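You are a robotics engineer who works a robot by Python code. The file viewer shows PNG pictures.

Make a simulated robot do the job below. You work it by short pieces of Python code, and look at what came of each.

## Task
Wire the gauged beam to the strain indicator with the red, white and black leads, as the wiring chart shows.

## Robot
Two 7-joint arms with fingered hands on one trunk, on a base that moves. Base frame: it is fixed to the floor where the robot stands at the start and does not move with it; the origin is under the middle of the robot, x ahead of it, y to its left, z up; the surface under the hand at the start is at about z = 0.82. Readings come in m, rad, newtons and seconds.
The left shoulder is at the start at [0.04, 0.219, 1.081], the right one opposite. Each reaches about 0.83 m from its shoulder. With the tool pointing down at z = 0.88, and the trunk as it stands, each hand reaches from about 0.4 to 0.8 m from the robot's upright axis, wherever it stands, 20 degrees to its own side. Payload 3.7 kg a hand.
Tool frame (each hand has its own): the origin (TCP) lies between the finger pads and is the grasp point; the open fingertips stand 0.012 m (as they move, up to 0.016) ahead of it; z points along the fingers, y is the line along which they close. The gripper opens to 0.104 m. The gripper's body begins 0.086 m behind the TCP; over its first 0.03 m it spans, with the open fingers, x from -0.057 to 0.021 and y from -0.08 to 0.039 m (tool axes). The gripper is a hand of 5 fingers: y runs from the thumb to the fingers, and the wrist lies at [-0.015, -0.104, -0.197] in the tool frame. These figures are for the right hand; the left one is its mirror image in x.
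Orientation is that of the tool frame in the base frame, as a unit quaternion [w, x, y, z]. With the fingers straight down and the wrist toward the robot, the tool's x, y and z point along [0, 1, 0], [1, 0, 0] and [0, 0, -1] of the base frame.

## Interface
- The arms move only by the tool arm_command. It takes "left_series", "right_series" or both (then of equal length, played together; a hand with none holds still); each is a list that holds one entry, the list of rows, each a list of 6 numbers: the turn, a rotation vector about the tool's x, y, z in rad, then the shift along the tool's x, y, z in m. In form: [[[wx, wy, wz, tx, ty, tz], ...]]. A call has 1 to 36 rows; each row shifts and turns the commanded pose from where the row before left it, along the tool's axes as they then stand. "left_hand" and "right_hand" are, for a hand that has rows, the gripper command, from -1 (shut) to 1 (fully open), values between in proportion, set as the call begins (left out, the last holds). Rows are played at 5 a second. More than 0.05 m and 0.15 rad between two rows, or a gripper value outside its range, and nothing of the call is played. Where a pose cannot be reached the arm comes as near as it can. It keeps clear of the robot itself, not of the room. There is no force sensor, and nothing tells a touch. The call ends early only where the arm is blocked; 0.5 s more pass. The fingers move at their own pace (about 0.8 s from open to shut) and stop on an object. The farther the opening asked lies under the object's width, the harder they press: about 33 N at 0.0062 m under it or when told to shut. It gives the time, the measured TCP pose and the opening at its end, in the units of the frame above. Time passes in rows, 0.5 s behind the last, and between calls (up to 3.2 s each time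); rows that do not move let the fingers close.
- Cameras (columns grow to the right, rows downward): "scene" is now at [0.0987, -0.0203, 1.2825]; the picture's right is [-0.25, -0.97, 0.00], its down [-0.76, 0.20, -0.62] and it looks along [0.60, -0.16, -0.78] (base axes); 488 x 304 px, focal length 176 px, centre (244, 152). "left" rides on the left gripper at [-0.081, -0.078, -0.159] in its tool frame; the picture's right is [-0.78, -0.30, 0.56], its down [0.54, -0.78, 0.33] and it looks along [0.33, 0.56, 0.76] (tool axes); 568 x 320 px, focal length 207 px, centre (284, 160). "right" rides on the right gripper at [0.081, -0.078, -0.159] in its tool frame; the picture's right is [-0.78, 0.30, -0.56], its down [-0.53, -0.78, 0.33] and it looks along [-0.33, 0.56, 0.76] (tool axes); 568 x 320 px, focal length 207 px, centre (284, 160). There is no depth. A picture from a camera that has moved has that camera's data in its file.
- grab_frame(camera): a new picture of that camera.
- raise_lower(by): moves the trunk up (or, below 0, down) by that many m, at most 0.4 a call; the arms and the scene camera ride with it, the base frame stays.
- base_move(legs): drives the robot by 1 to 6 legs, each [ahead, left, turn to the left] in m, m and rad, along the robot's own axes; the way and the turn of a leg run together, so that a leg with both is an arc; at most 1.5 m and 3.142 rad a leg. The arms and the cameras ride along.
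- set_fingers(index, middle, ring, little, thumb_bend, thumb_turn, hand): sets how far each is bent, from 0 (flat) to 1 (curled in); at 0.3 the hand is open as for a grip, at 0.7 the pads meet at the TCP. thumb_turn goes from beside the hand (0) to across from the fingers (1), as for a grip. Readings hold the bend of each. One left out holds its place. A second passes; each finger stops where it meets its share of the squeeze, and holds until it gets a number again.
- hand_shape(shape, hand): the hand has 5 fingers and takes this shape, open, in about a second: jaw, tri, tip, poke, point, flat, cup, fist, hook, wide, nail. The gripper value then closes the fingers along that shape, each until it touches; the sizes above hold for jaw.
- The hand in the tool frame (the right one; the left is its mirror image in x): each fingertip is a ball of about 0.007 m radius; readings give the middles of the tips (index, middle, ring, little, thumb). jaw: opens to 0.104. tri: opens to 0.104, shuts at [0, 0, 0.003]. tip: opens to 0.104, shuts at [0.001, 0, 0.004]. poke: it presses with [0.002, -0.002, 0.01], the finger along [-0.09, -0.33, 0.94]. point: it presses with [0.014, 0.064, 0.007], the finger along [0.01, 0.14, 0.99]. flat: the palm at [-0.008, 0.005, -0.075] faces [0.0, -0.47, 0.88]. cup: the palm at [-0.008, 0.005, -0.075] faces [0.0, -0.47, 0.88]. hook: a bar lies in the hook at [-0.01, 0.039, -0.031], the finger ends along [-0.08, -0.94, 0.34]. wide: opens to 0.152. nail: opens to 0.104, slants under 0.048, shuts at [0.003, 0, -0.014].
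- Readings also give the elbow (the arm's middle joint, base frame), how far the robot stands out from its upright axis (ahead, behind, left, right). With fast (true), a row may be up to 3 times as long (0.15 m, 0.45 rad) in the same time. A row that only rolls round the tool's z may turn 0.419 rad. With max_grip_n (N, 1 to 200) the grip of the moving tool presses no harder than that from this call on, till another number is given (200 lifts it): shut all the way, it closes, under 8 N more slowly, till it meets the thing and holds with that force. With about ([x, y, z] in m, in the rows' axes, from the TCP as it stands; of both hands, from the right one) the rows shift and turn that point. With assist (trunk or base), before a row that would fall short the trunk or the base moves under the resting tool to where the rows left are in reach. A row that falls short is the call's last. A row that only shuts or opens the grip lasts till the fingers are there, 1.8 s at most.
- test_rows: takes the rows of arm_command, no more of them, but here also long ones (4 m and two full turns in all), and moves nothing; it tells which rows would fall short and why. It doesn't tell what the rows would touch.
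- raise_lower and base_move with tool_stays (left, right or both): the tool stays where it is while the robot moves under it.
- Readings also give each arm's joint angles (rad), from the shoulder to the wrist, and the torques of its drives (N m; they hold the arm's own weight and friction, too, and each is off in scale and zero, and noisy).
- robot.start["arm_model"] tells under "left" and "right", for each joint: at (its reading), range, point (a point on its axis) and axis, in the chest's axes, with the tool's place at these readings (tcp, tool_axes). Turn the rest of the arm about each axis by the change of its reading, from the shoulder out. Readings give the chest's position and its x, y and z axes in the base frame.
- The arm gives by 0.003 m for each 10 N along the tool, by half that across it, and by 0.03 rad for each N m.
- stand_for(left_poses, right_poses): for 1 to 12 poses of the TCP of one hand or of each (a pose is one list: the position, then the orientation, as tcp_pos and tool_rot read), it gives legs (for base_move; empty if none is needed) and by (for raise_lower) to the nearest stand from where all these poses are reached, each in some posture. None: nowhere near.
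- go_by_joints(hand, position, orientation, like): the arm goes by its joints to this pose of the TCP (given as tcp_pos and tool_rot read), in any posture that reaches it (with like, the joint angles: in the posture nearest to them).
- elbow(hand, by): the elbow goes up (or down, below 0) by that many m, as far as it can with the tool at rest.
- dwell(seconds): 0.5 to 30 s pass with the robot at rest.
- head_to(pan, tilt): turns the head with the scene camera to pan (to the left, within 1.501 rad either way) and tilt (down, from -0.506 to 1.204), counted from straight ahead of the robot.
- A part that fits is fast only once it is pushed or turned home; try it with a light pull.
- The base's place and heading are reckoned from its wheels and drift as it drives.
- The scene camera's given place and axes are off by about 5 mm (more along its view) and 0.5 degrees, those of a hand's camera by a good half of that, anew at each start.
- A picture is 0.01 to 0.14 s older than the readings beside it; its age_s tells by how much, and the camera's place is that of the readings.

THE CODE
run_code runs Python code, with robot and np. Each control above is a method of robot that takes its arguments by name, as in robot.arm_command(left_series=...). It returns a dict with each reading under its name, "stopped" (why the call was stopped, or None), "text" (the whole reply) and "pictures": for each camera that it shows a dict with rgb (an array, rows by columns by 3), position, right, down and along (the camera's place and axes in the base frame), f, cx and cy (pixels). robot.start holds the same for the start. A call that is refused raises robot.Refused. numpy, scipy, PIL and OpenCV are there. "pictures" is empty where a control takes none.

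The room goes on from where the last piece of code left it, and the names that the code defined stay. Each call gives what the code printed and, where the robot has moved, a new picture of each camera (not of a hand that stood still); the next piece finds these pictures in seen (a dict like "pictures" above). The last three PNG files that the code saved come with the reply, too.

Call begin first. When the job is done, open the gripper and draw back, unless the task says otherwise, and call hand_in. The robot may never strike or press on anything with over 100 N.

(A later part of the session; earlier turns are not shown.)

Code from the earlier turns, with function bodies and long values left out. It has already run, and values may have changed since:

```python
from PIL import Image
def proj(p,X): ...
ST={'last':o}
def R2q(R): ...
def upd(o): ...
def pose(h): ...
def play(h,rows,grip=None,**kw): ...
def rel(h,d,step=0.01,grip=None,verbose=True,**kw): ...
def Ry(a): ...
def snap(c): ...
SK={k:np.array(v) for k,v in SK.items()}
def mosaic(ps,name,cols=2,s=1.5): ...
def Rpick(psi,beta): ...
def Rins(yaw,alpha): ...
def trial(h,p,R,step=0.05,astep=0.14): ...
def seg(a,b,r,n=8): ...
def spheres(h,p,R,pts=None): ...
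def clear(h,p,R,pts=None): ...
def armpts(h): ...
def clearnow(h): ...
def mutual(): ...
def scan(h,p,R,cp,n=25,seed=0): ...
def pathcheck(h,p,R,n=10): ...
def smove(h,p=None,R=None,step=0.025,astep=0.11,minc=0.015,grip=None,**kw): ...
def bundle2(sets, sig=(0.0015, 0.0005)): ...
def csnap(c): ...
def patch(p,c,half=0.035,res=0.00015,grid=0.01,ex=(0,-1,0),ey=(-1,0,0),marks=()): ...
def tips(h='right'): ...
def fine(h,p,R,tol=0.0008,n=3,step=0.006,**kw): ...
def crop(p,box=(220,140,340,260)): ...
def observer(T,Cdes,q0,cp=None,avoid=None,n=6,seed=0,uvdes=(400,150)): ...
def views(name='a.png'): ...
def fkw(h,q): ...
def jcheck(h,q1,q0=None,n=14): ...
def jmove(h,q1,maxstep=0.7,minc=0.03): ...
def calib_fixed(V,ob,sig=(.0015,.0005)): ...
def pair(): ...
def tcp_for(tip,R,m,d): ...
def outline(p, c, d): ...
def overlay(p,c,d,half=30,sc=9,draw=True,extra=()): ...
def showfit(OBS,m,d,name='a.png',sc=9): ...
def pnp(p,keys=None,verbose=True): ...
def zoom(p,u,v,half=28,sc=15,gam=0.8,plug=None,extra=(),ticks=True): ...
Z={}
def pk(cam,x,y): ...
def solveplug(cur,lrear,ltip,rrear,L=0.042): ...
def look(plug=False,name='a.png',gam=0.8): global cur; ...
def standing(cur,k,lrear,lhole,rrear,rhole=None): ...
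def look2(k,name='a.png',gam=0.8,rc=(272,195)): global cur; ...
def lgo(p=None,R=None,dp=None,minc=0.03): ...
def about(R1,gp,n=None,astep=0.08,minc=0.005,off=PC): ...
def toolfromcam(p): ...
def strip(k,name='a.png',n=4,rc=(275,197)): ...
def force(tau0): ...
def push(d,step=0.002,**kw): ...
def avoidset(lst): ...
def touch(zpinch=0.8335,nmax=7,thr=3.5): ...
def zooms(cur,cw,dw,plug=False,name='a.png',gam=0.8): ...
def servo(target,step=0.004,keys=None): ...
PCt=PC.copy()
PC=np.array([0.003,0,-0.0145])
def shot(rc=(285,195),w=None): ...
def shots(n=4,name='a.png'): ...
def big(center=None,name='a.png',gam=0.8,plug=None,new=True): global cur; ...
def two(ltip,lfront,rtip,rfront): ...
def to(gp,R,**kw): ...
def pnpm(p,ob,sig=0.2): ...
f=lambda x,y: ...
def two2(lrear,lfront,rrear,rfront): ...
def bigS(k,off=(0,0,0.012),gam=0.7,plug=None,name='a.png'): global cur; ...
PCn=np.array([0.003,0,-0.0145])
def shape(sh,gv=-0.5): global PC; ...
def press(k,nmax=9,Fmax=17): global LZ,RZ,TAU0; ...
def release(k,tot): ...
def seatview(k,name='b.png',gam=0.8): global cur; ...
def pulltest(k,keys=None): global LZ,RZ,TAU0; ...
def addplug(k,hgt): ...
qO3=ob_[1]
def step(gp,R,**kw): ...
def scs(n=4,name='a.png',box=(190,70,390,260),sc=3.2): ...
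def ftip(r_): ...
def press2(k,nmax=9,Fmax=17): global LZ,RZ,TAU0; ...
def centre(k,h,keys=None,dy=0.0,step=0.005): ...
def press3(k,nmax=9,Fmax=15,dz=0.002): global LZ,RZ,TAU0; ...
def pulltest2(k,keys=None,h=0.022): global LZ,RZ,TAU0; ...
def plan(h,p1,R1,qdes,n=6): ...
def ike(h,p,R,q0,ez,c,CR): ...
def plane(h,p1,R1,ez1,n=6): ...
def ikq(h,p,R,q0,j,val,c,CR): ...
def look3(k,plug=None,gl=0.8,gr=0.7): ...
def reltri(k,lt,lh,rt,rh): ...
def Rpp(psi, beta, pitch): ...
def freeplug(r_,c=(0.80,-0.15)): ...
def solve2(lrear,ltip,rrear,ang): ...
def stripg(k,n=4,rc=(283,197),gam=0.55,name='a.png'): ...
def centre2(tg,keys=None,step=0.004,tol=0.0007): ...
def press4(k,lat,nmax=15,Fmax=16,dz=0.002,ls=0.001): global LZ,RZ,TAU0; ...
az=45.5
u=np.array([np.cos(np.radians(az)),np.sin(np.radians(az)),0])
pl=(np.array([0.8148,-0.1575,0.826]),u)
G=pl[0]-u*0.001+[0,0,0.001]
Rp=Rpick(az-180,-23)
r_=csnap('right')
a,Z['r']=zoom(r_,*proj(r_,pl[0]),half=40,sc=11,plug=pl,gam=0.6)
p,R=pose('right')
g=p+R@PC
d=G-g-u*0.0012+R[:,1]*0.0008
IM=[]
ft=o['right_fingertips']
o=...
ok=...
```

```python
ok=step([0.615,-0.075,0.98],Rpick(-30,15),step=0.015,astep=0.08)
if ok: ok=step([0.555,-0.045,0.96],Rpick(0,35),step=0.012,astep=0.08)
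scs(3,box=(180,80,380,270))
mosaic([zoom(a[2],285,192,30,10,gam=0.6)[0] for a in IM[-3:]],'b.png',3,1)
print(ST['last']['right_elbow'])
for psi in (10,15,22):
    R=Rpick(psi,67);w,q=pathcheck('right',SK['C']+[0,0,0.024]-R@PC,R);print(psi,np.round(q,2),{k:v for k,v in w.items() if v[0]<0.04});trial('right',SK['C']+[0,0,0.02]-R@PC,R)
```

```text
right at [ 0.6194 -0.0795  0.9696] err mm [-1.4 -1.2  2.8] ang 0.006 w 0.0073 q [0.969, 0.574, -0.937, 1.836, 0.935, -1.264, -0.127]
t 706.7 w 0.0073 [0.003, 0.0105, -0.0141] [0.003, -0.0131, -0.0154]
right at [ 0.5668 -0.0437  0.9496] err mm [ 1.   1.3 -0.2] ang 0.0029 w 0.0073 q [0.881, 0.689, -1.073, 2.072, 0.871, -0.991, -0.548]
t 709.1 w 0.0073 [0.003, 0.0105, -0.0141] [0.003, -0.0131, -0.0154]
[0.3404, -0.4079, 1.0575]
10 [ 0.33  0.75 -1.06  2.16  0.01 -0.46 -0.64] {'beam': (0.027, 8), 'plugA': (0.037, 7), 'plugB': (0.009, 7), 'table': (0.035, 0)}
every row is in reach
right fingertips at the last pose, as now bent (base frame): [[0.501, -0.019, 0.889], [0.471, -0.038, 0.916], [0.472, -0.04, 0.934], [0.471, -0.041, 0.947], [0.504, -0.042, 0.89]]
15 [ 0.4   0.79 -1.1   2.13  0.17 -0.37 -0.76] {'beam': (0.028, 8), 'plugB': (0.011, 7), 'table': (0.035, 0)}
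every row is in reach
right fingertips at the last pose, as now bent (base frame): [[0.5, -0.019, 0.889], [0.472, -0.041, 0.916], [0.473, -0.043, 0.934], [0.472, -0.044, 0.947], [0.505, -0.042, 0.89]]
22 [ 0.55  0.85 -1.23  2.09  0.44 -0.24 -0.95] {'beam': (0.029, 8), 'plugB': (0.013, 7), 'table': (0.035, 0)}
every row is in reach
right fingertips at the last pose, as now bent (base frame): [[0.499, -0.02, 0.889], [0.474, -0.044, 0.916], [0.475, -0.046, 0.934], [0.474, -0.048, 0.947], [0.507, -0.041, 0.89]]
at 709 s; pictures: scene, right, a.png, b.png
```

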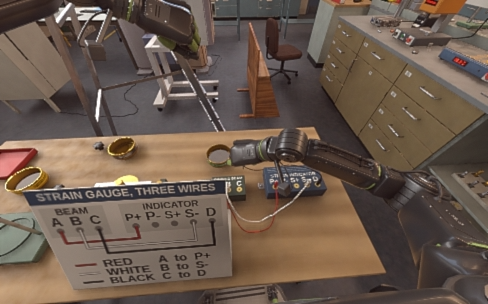

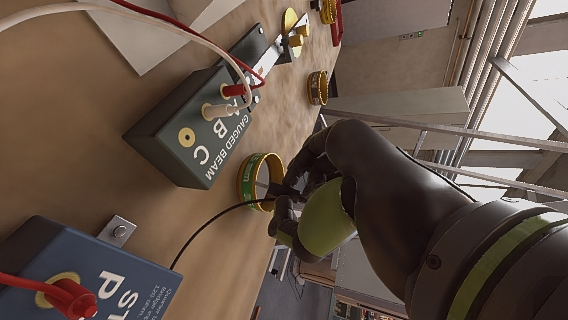

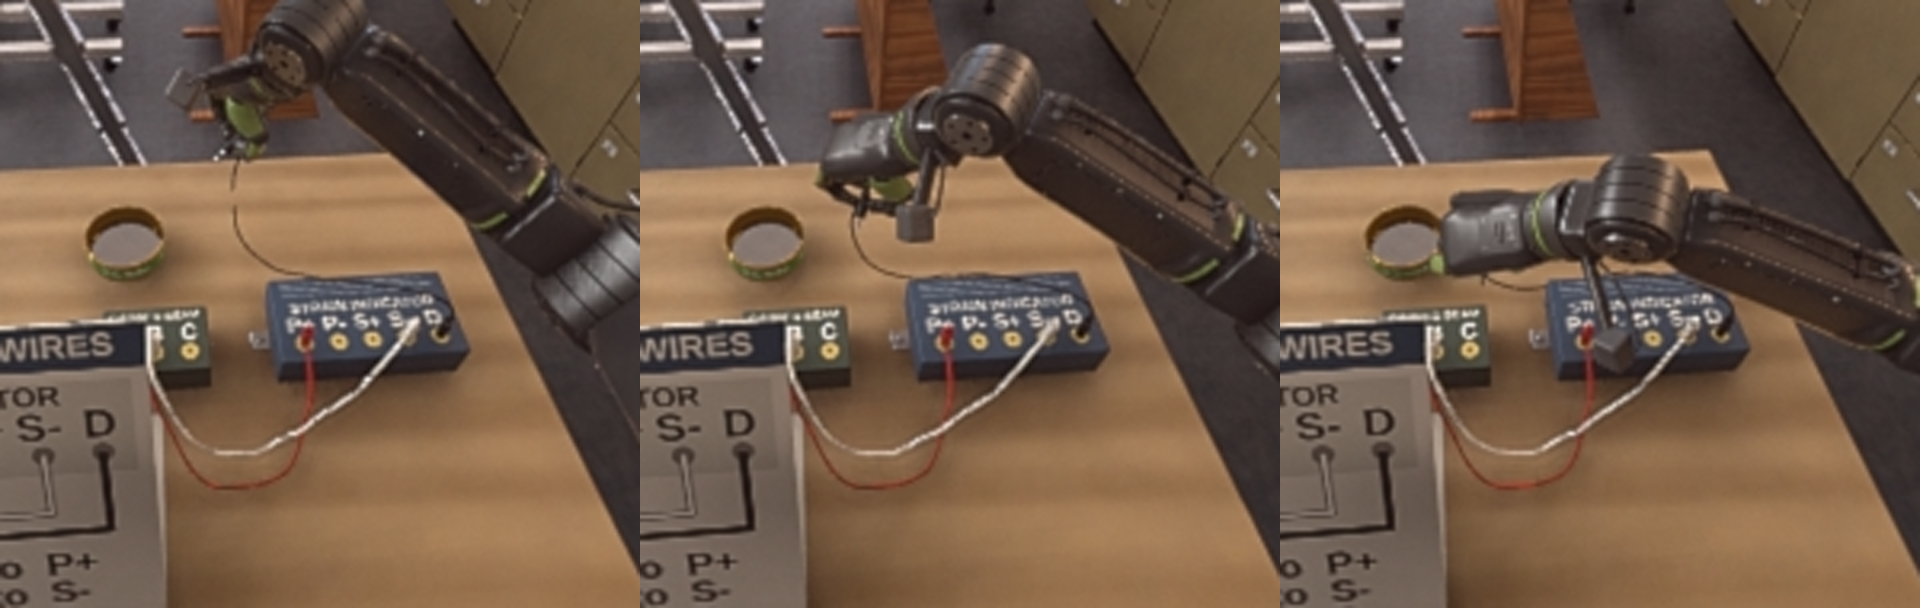

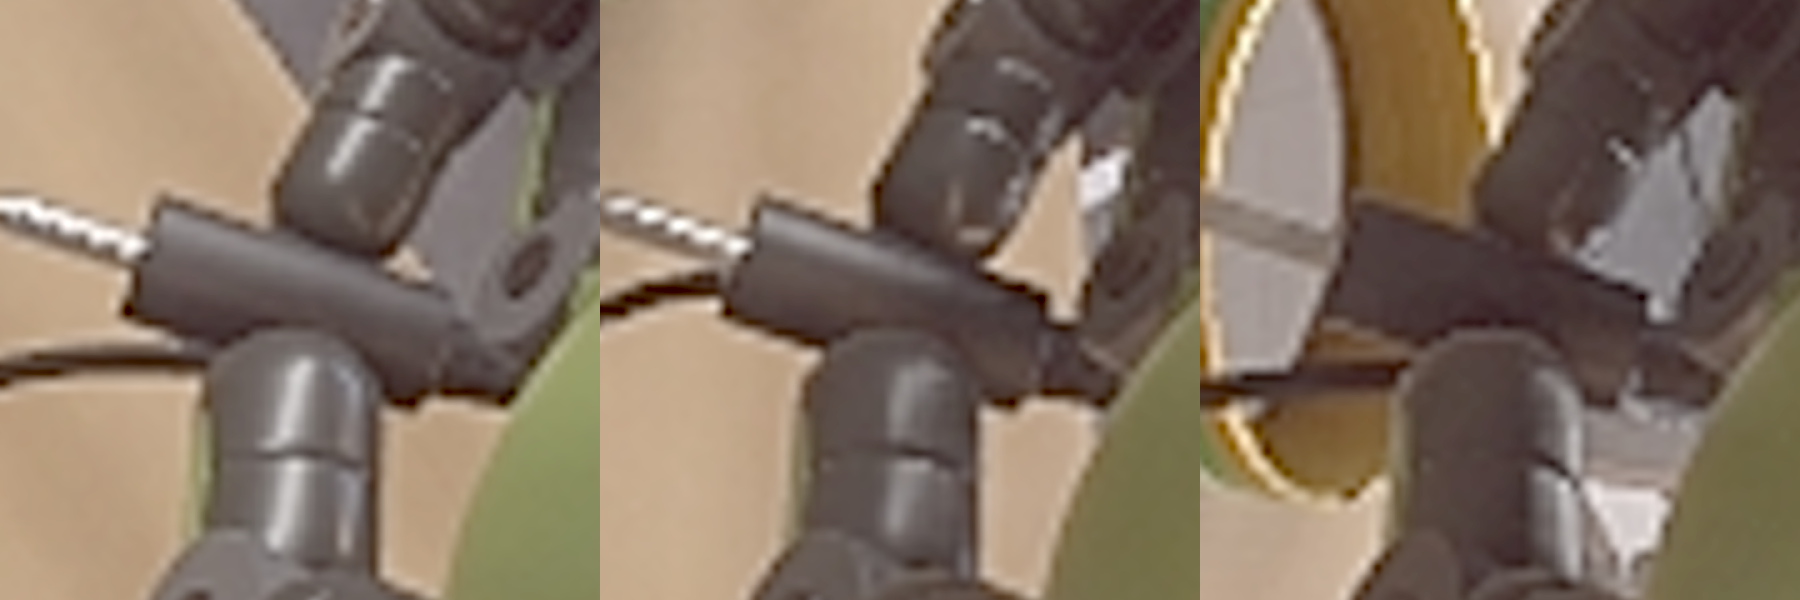

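```python
cab=np.array([[0.51,-0.03,0.93],[0.54,-0.04,0.91],[0.57,-0.06,0.89],[0.60,-0.10,0.87],[0.59,-0.17,0.88]])
av=avoidset([(SK['C']+[0,0,h]-R@PCn,R) for R in (Rpick(12,67),) for h in (0.022,0.08)]+[(SK['C']+[0,0,0.04]-Rins(y,0)@PCt,Rins(y,0)) for y in (70,)])
av=(np.vstack([av[0],cab]),np.r_[av[1],np.zeros(len(cab))])
ob_=observer(SK['C']+[0,0,0.01],np.array([0.60,0.10,0.99]),qO3,avoid=av,n=4)
qO6=ob_[1].copy()
ok=step([0.515,-0.034,0.945],Rpick(12,55),step=0.01,astep=0.07)
print(jcheck('left',qO6))
```

```text
cost 2.18 q [ 1.59  0.18 -2.11  1.02  2.67 -0.83 -1.8 ] tcp [ 0.652 -0.025  0.895] cam [0.578 0.1   1.025] uv [376.  45.] dist 0.207 elb [0.46 0.26 1.21] {'chart': 0.054, 'beam': 0.084, 'ind': 0.099, 'sieve': 0.064, 'stuff': 0.209, 'plugA': 0.118, 'plugP+': 0.161, 'plugB': 0.118, 'plugS-': 0.246, 'plugD': 0.278, 'table': 0.1}
cost 2.18 q [ 1.59  0.18 -2.1   1.02  2.67 -0.83 -1.8 ] tcp [ 0.652 -0.025  0.895] cam [0.578 0.1   1.025] uv [376.  45.] dist 0.208 elb [0.46 0.26 1.21] {'chart': 0.054, 'beam': 0.085, 'ind': 0.099, 'sieve': 0.064, 'stuff': 0.209, 'plugA': 0.118, 'plugP+': 0.161, 'plugB': 0.118, 'plugS-': 0.246, 'plugD': 0.278, 'table': 0.101}
right at [ 0.5266 -0.0341  0.9385] err mm [-1.7 -2.9 -0.6] ang 0.0073 w 0.0073 q [0.667, 0.806, -1.124, 2.243, 0.525, -0.693, -0.698]
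   near: {'plugB': (0.049, 7)}
t 710.9 w 0.0073 [0.003, 0.0105, -0.0141] [0.003, -0.0131, -0.0154]
{'chart': (0.055, 15, np.float64(1.0)), 'beam': (0.084, 7, np.float64(1.0)), 'ind': (0.099, 7, np.float64(1.0)), 'sieve': (0.064, 8, np.float64(1.0)), 'stuff': (0.209, 0, np.float64(1.0)), 'plugA': (0.118, 0, np.float64(1.0)), 'plugP+': (0.161, 7, np.float64(1.0)), 'plugB': (0.118, 5, np.float64(1.0)), 'plugS-': (0.246, 7, np.float64(1.0)), 'plugD': (0.278, 7, np.float64(1.0)), 'table': (0.101, 7, np.float64(1.0)), 'other': (0.09, 0, np.float64(1.0))}
at 711 s; pictures: scene, right
```

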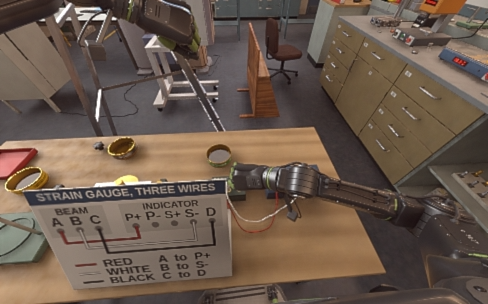

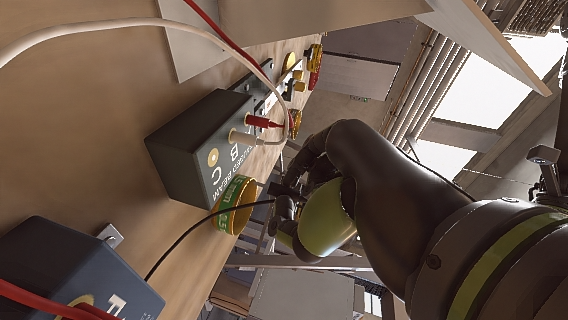

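```python
ql=np.array(ST['last']['left_joint angles'])
for qq in (ql+(qO6-ql)*0.6,qO6):
    p,R,_=fkw('left',qq)
    o=upd(robot.go_by_joints(hand='left',position=list(map(float,p)),orientation=R2q(R),like=list(map(float,qq))))
    print(o['left_tcp_pos'],o['left_elbow'],clearnow('left')['chart'])
if clearnow('left')['chart'][0]<0.04:
    o=upd(robot.elbow(hand='left',by=0.03));print(o['left_elbow'],clearnow('left')['chart'],o['chest position'])
ok=step(SK['C']+[0,0,0.047],Rpick(12,66),step=0.008,astep=0.06,minc=0.008)
cur=pair();cur['l']=pnp(cur['l'],['C']);look3('C',gl=0.55,gr=0.5)
```

```text
[0.6981, 0.0095, 1.0267] [0.4371, 0.3162, 1.2524] (0.093, 15)
[0.6516, -0.0259, 0.8933] [0.4513, 0.2652, 1.1924] (0.041, 15)
right at [ 0.5183 -0.0256  0.9143] err mm [1.2 0.2 0.3] ang 0.0009 w 0.0073 q [0.408, 0.773, -1.07, 2.197, 0.152, -0.492, -0.712]
   near: {'plugA': (0.044, 7), 'plugB': (0.023, 7)}
t 715.5 w 0.0073 [0.003, 0.0105, -0.0141] [0.003, -0.0131, -0.0154]
pnp ['C'] [-1.6  0.9  1.2  0.7  1.   0.2]
at 716 s; pictures: scene, right, left, a.png
```

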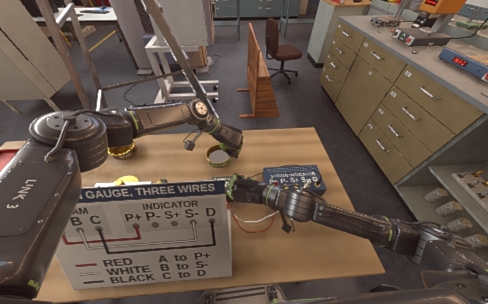

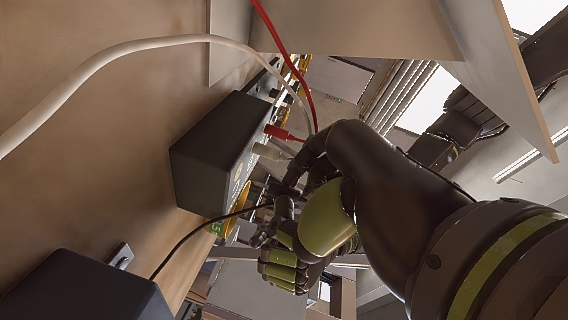

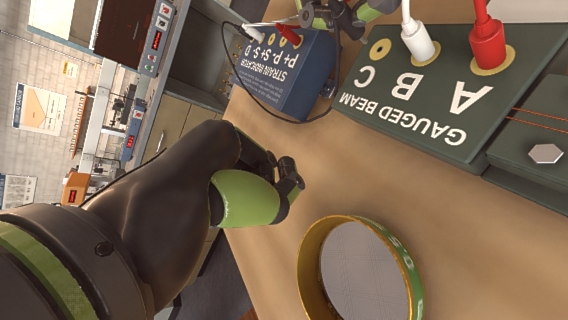

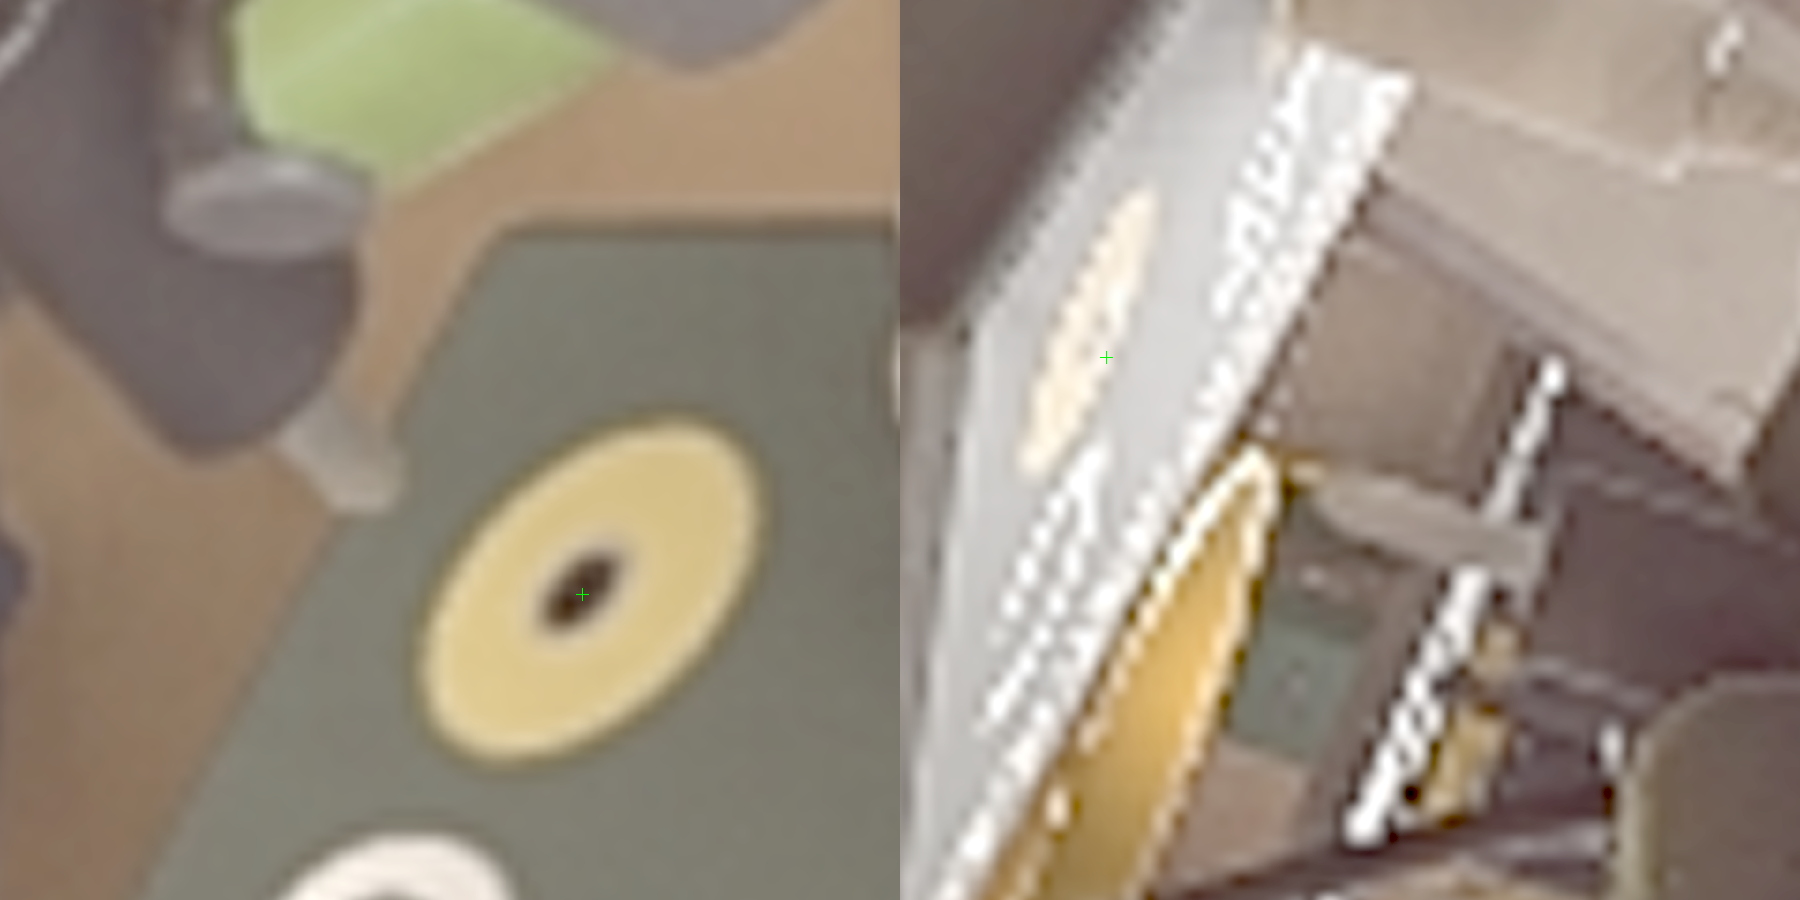

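```python
d=reltri('C',(380,500),(582,594),(1310,492),(1088,332))
df=reltri('C',(258,357),(582,594),(1545,570),(1088,332));v=(d-df)/np.linalg.norm(d-df);print('dir',v,np.linalg.norm(d-df))
rel('right',np.array([0,0,0.005])-d,step=0.004)
cur=pair();cur['l']=pnp(cur['l'],['C']);look3('C',gl=0.55,gr=0.5);print(clearnow('right'))
```

```text
tip-hole mm [ 3.4 -2.5 15.4] [array([-0.1,  0. ]), array([ 0. , -0.1])]
tip-hole mm [ 4.2 -0.8 29.9] [array([-0.3,  0.1]), array([ 0. , -0.3])]
dir [-0.0587 -0.1104 -0.9921] 0.014570302211710297
right at [ 0.514 -0.023  0.903] moved mm [ -4.3   2.6 -11.3] w 0.0073
pnp ['C'] [-1.4  0.7  1.   0.6  0.9  0.2]
{'chart': (0.075, 5), 'beam': (0.039, 8), 'ind': (0.06, 8), 'sieve': (0.154, 7), 'stuff': (0.291, 7), 'plugA': (0.039, 7), 'plugP+': (0.064, 4), 'plugB': (0.016, 7), 'plugS-': (0.131, 2), 'plugD': (0.14, 22), 'table': (0.05, 0)}
at 716 s; pictures: scene, right, a.png
```

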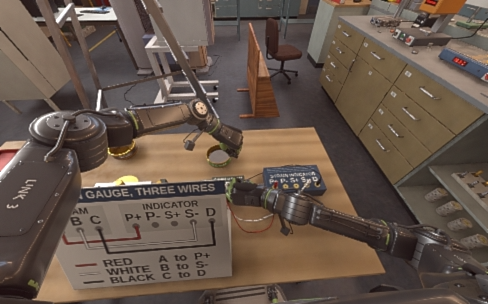

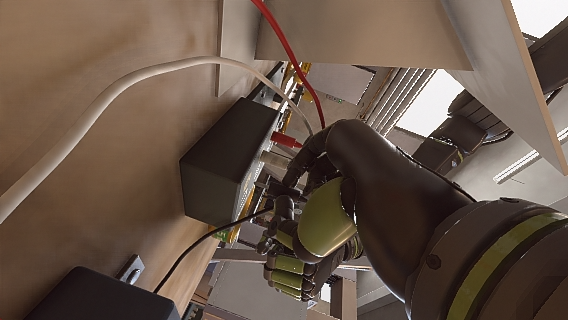

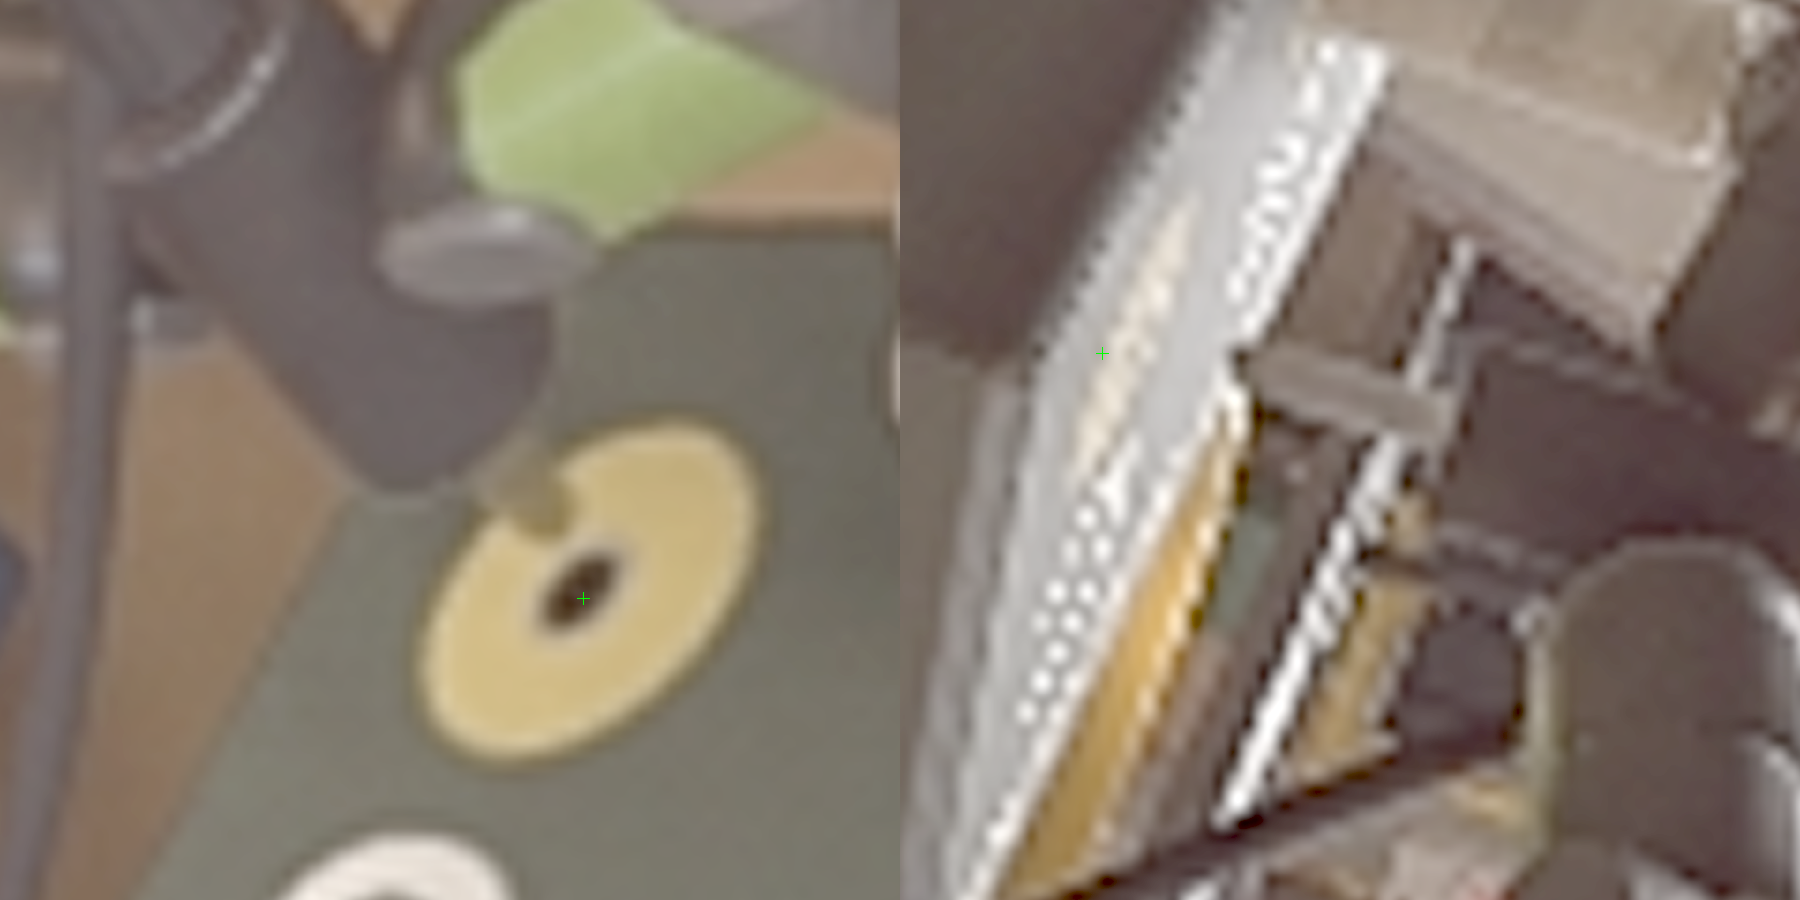

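```python
import inspect
print(pose('right'))
```

```text
(array([ 0.514, -0.023,  0.903]), array([[-0.3972, -0.2085,  0.8937],
       [-0.085 ,  0.978 ,  0.1904],
       [-0.9138, -0.0003, -0.4062]]))
at 716 s; pictures: none, as the robot has not moved
```

```python
d=reltri('C',(552,525),(582,594),(1238,362),(1132,345))
look3('C')
print(cur['l']['position'],cur['r']['position'])
```

```text
tip-hole mm [-0.5  1.1  6.1] [array([ 0.1, -0. ]), array([-0. ,  0.1])]
[0.5784 0.0982 1.0219] [ 0.3549 -0.1379  0.8947]
at 716 s; pictures: a.png
```

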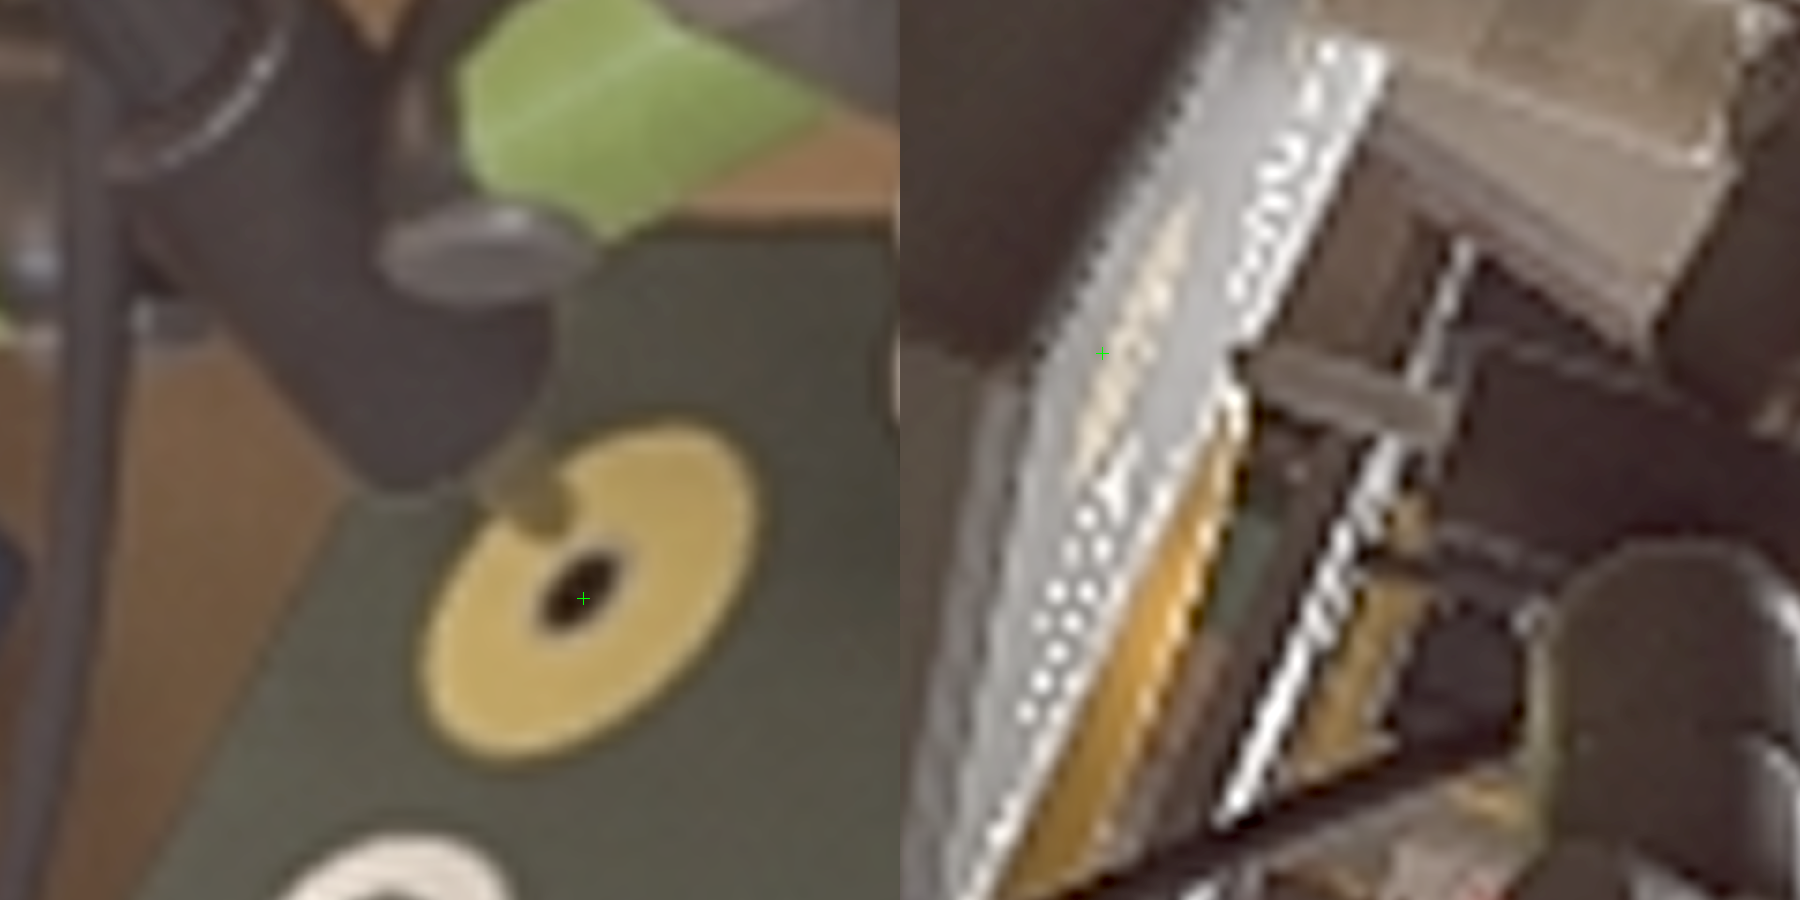

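```python
TAU0=np.array(ST['last']['right_joint torques']);LZ=[csnap('left')];RZ=[csnap('right')]
push(np.array([0,0,0.0015])-d)
TAU0=np.array(ST['last']['right_joint torques'])
push([0,0,-0.002]);push([0,0,-0.002])
stripg('C',rc=(275,192),gam=0.7)
```

```text
right at [ 0.5163 -0.0229  0.8982] moved mm [ 2.3  0.1 -4.8] w 0.0073
   t 717.3 F [-0.1  0.4 -0.3] [0.003, 0.0105, -0.0141] [0.003, -0.0131, -0.0154]
right at [ 0.5153 -0.023   0.8955] moved mm [-1.  -0.1 -2.7] w 0.0073
   t 718.3 F [ 1.3  0.6 -1. ] [0.003, 0.0105, -0.0141] [0.003, -0.0131, -0.0154]
right at [ 0.5142 -0.0222  0.8943] moved mm [-1.1  0.8 -1.2] w 0.0073
   t 719.0 F [-1.2 -1.7 -0.8] [0.003, 0.0105, -0.0141] [0.003, -0.0131, -0.0154]
at 719 s; pictures: scene, right, a.png
```

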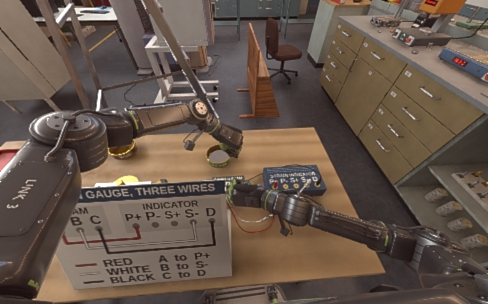

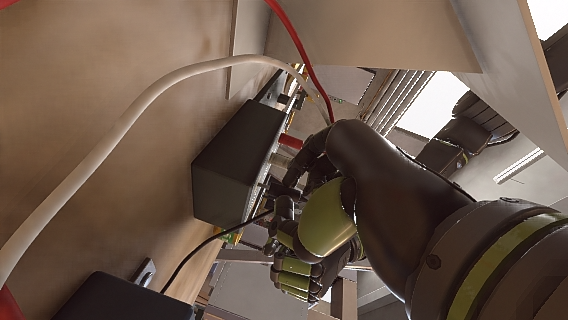

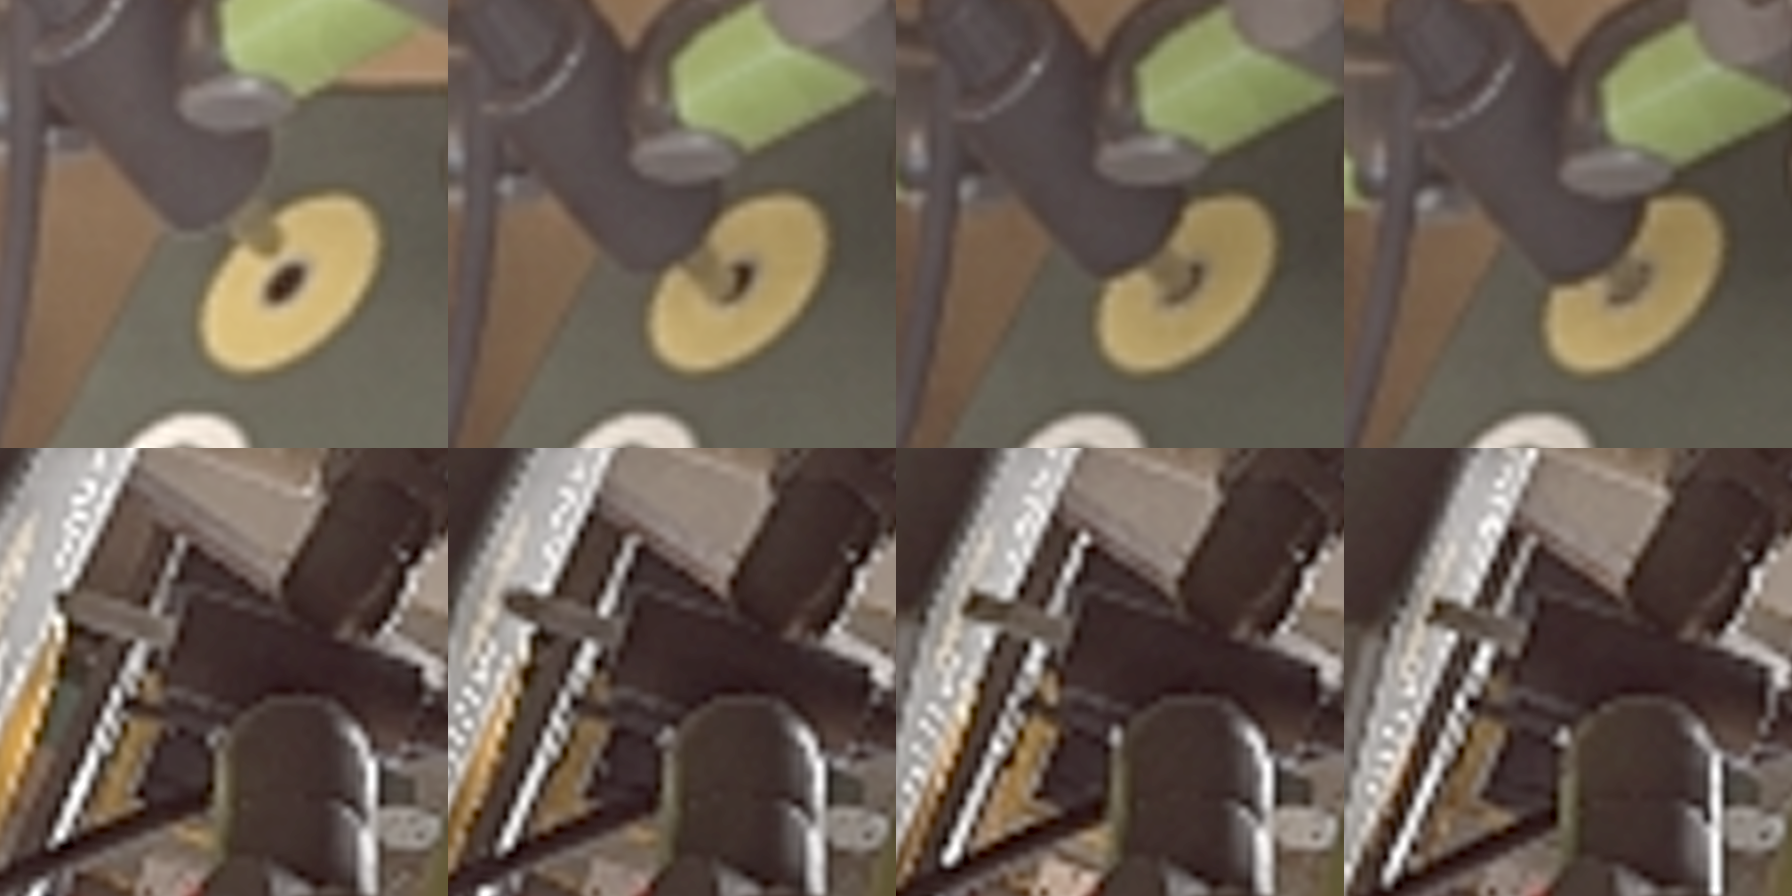

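```python
for i in range(3):
    push([-0.0001,-0.0003,-0.002])
    if force(TAU0)[2]<-4.5: break
stripg('C',rc=(275,192),gam=0.7)
```

```text
right at [ 0.5142 -0.0228  0.892 ] moved mm [ 0.  -0.6 -2.3] w 0.0064
   t 719.9 F [ 1.5  0.1 -3.4] [0.0029, 0.009, -0.0129] [0.0012, -0.0126, -0.015]
right at [ 0.5149 -0.0232  0.8917] moved mm [ 0.7 -0.4 -0.3] w 0.0062
   t 720.6 F [ 0.6 -0.4 -3.9] [0.0038, 0.0083, -0.0143] [0.0012, -0.0126, -0.015]
right at [ 0.5157 -0.023   0.8895] moved mm [ 0.8  0.2 -2.2] w 0.0061
   t 721.2 F [-0.1 -1.8 -2.3] [0.0038, 0.0083, -0.0143] [0.0012, -0.0126, -0.015]
at 721 s; pictures: scene, right, a.png
```

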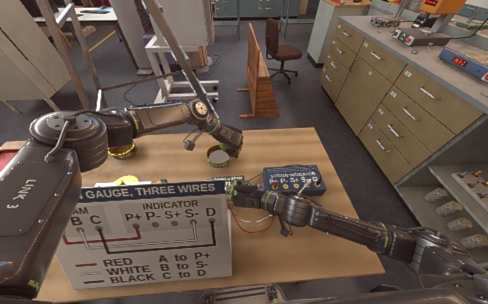

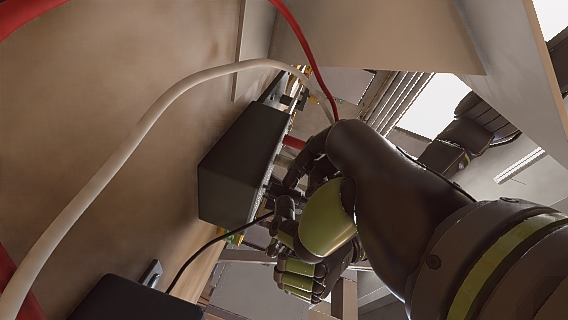

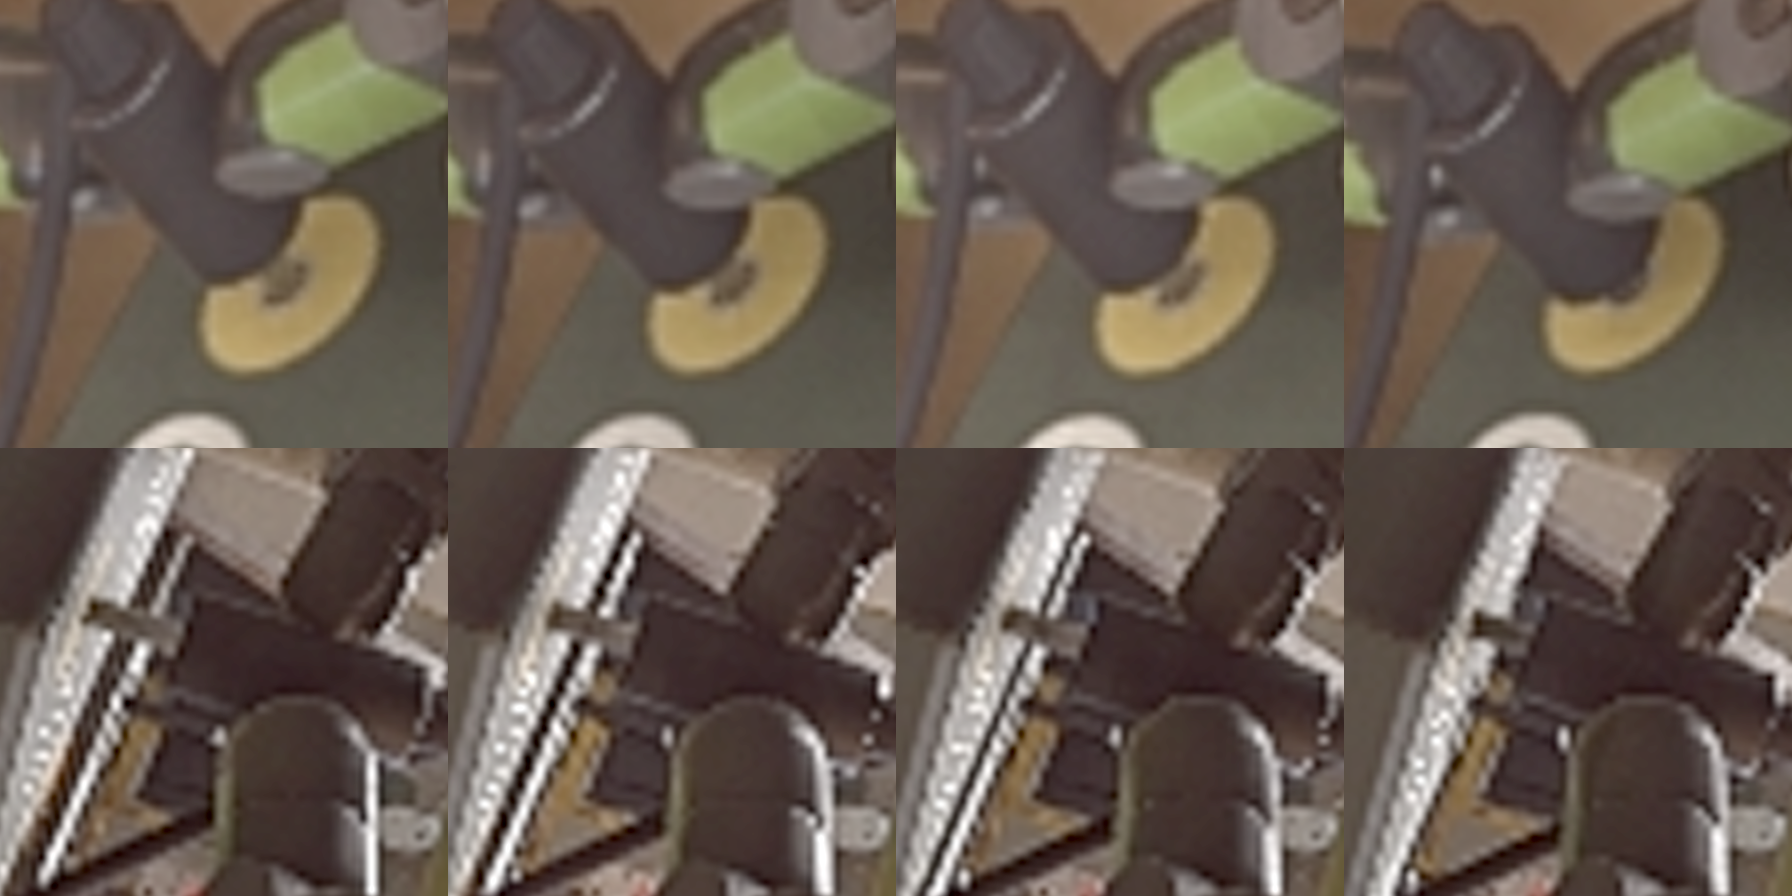

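```python
push([-0.0003,-0.0005,-0.002])
stripg('C',rc=(275,192),gam=0.7)
```

```text
right at [ 0.5157 -0.0227  0.8891] moved mm [ 0.   0.3 -0.4] w 0.0061
   t 722.0 F [ 0.1 -0.2 -4.2] [0.0038, 0.0083, -0.0143] [0.0012, -0.0126, -0.015]
at 722 s; pictures: scene, a.png
```

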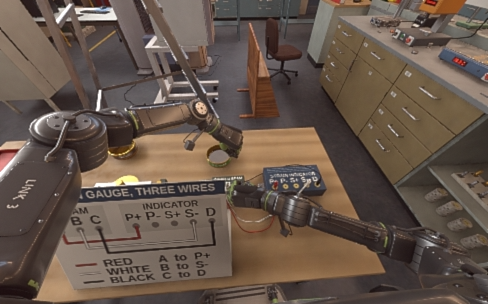

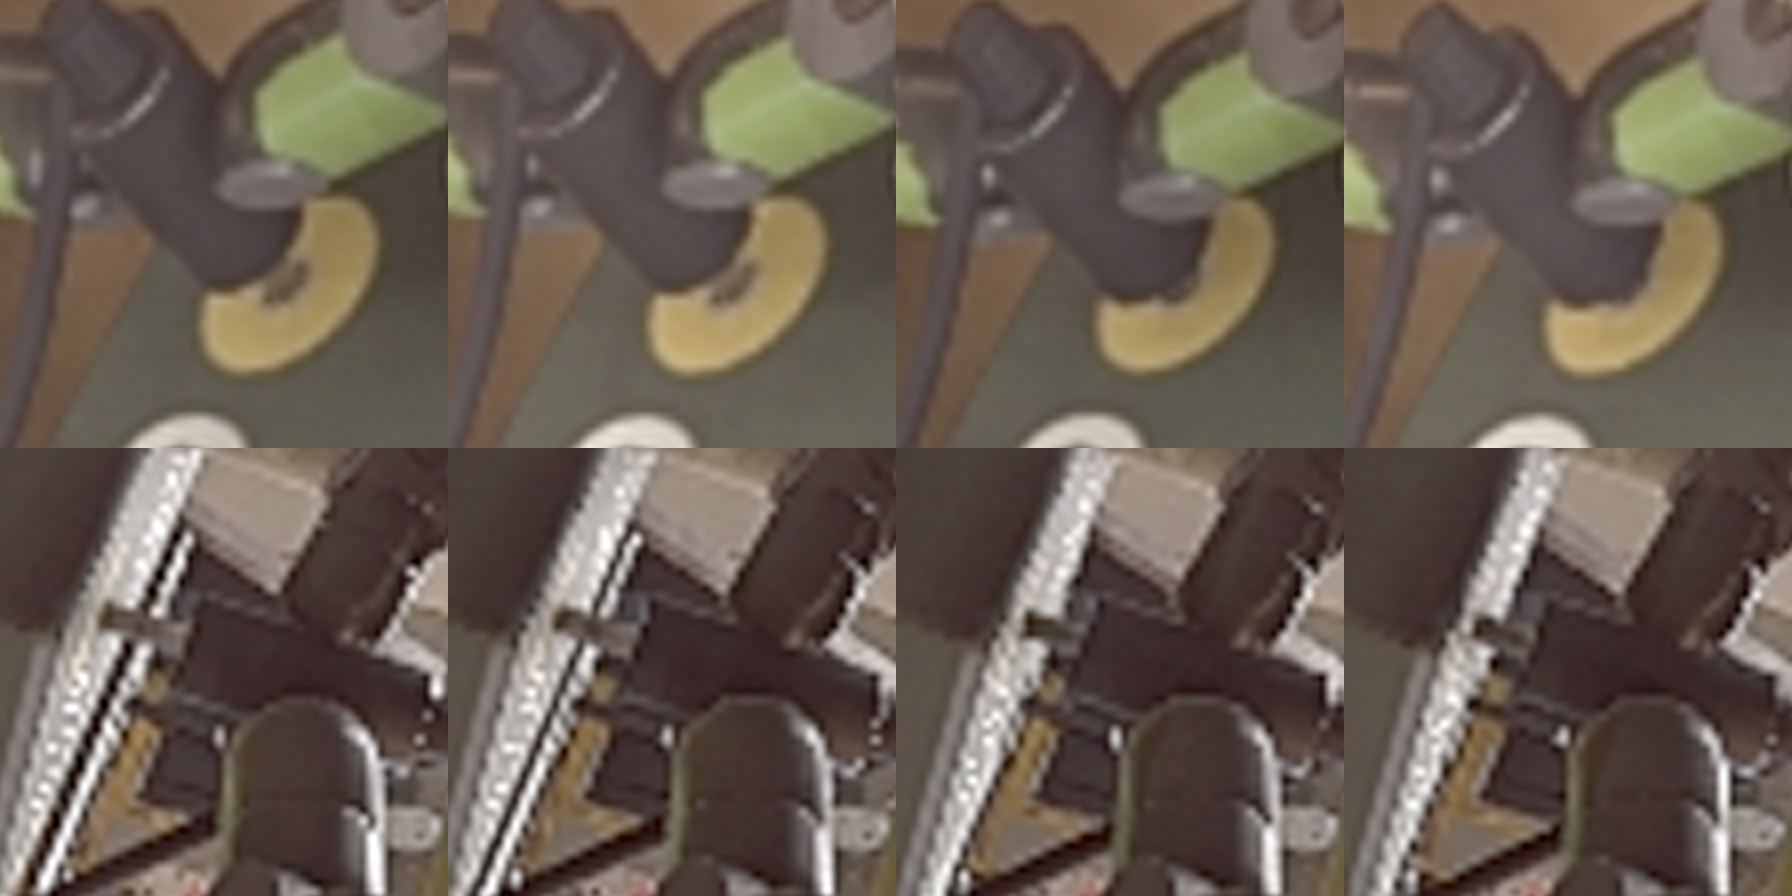

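```python
push([0,0,0.0015])
o=play('right',[[0]*6]*4,grip=-0.62);LZ.append(csnap('left'));RZ.append(csnap('right'))
print(o['right_fingertips'][0],o['right_fingertips'][4],np.round(force(TAU0),1))
stripg('C',rc=(275,192),gam=0.7)
Image.fromarray(LZ[-1]['rgb']).resize((1704,960),Image.LANCZOS).save('b.png')
```

```text
right at [ 0.5156 -0.0229  0.8894] moved mm [-0.1 -0.2  0.3] w 0.0061
   t 722.4 F [-1.1 -1.9 -1.9] [0.0038, 0.0083, -0.0143] [0.0012, -0.0126, -0.015]
[0.0028, 0.0184, -0.0139] [0.0019, -0.0177, -0.0143] [ 0.4  0.1 -0.5]
at 724 s; pictures: scene, right, a.png, b.png
```

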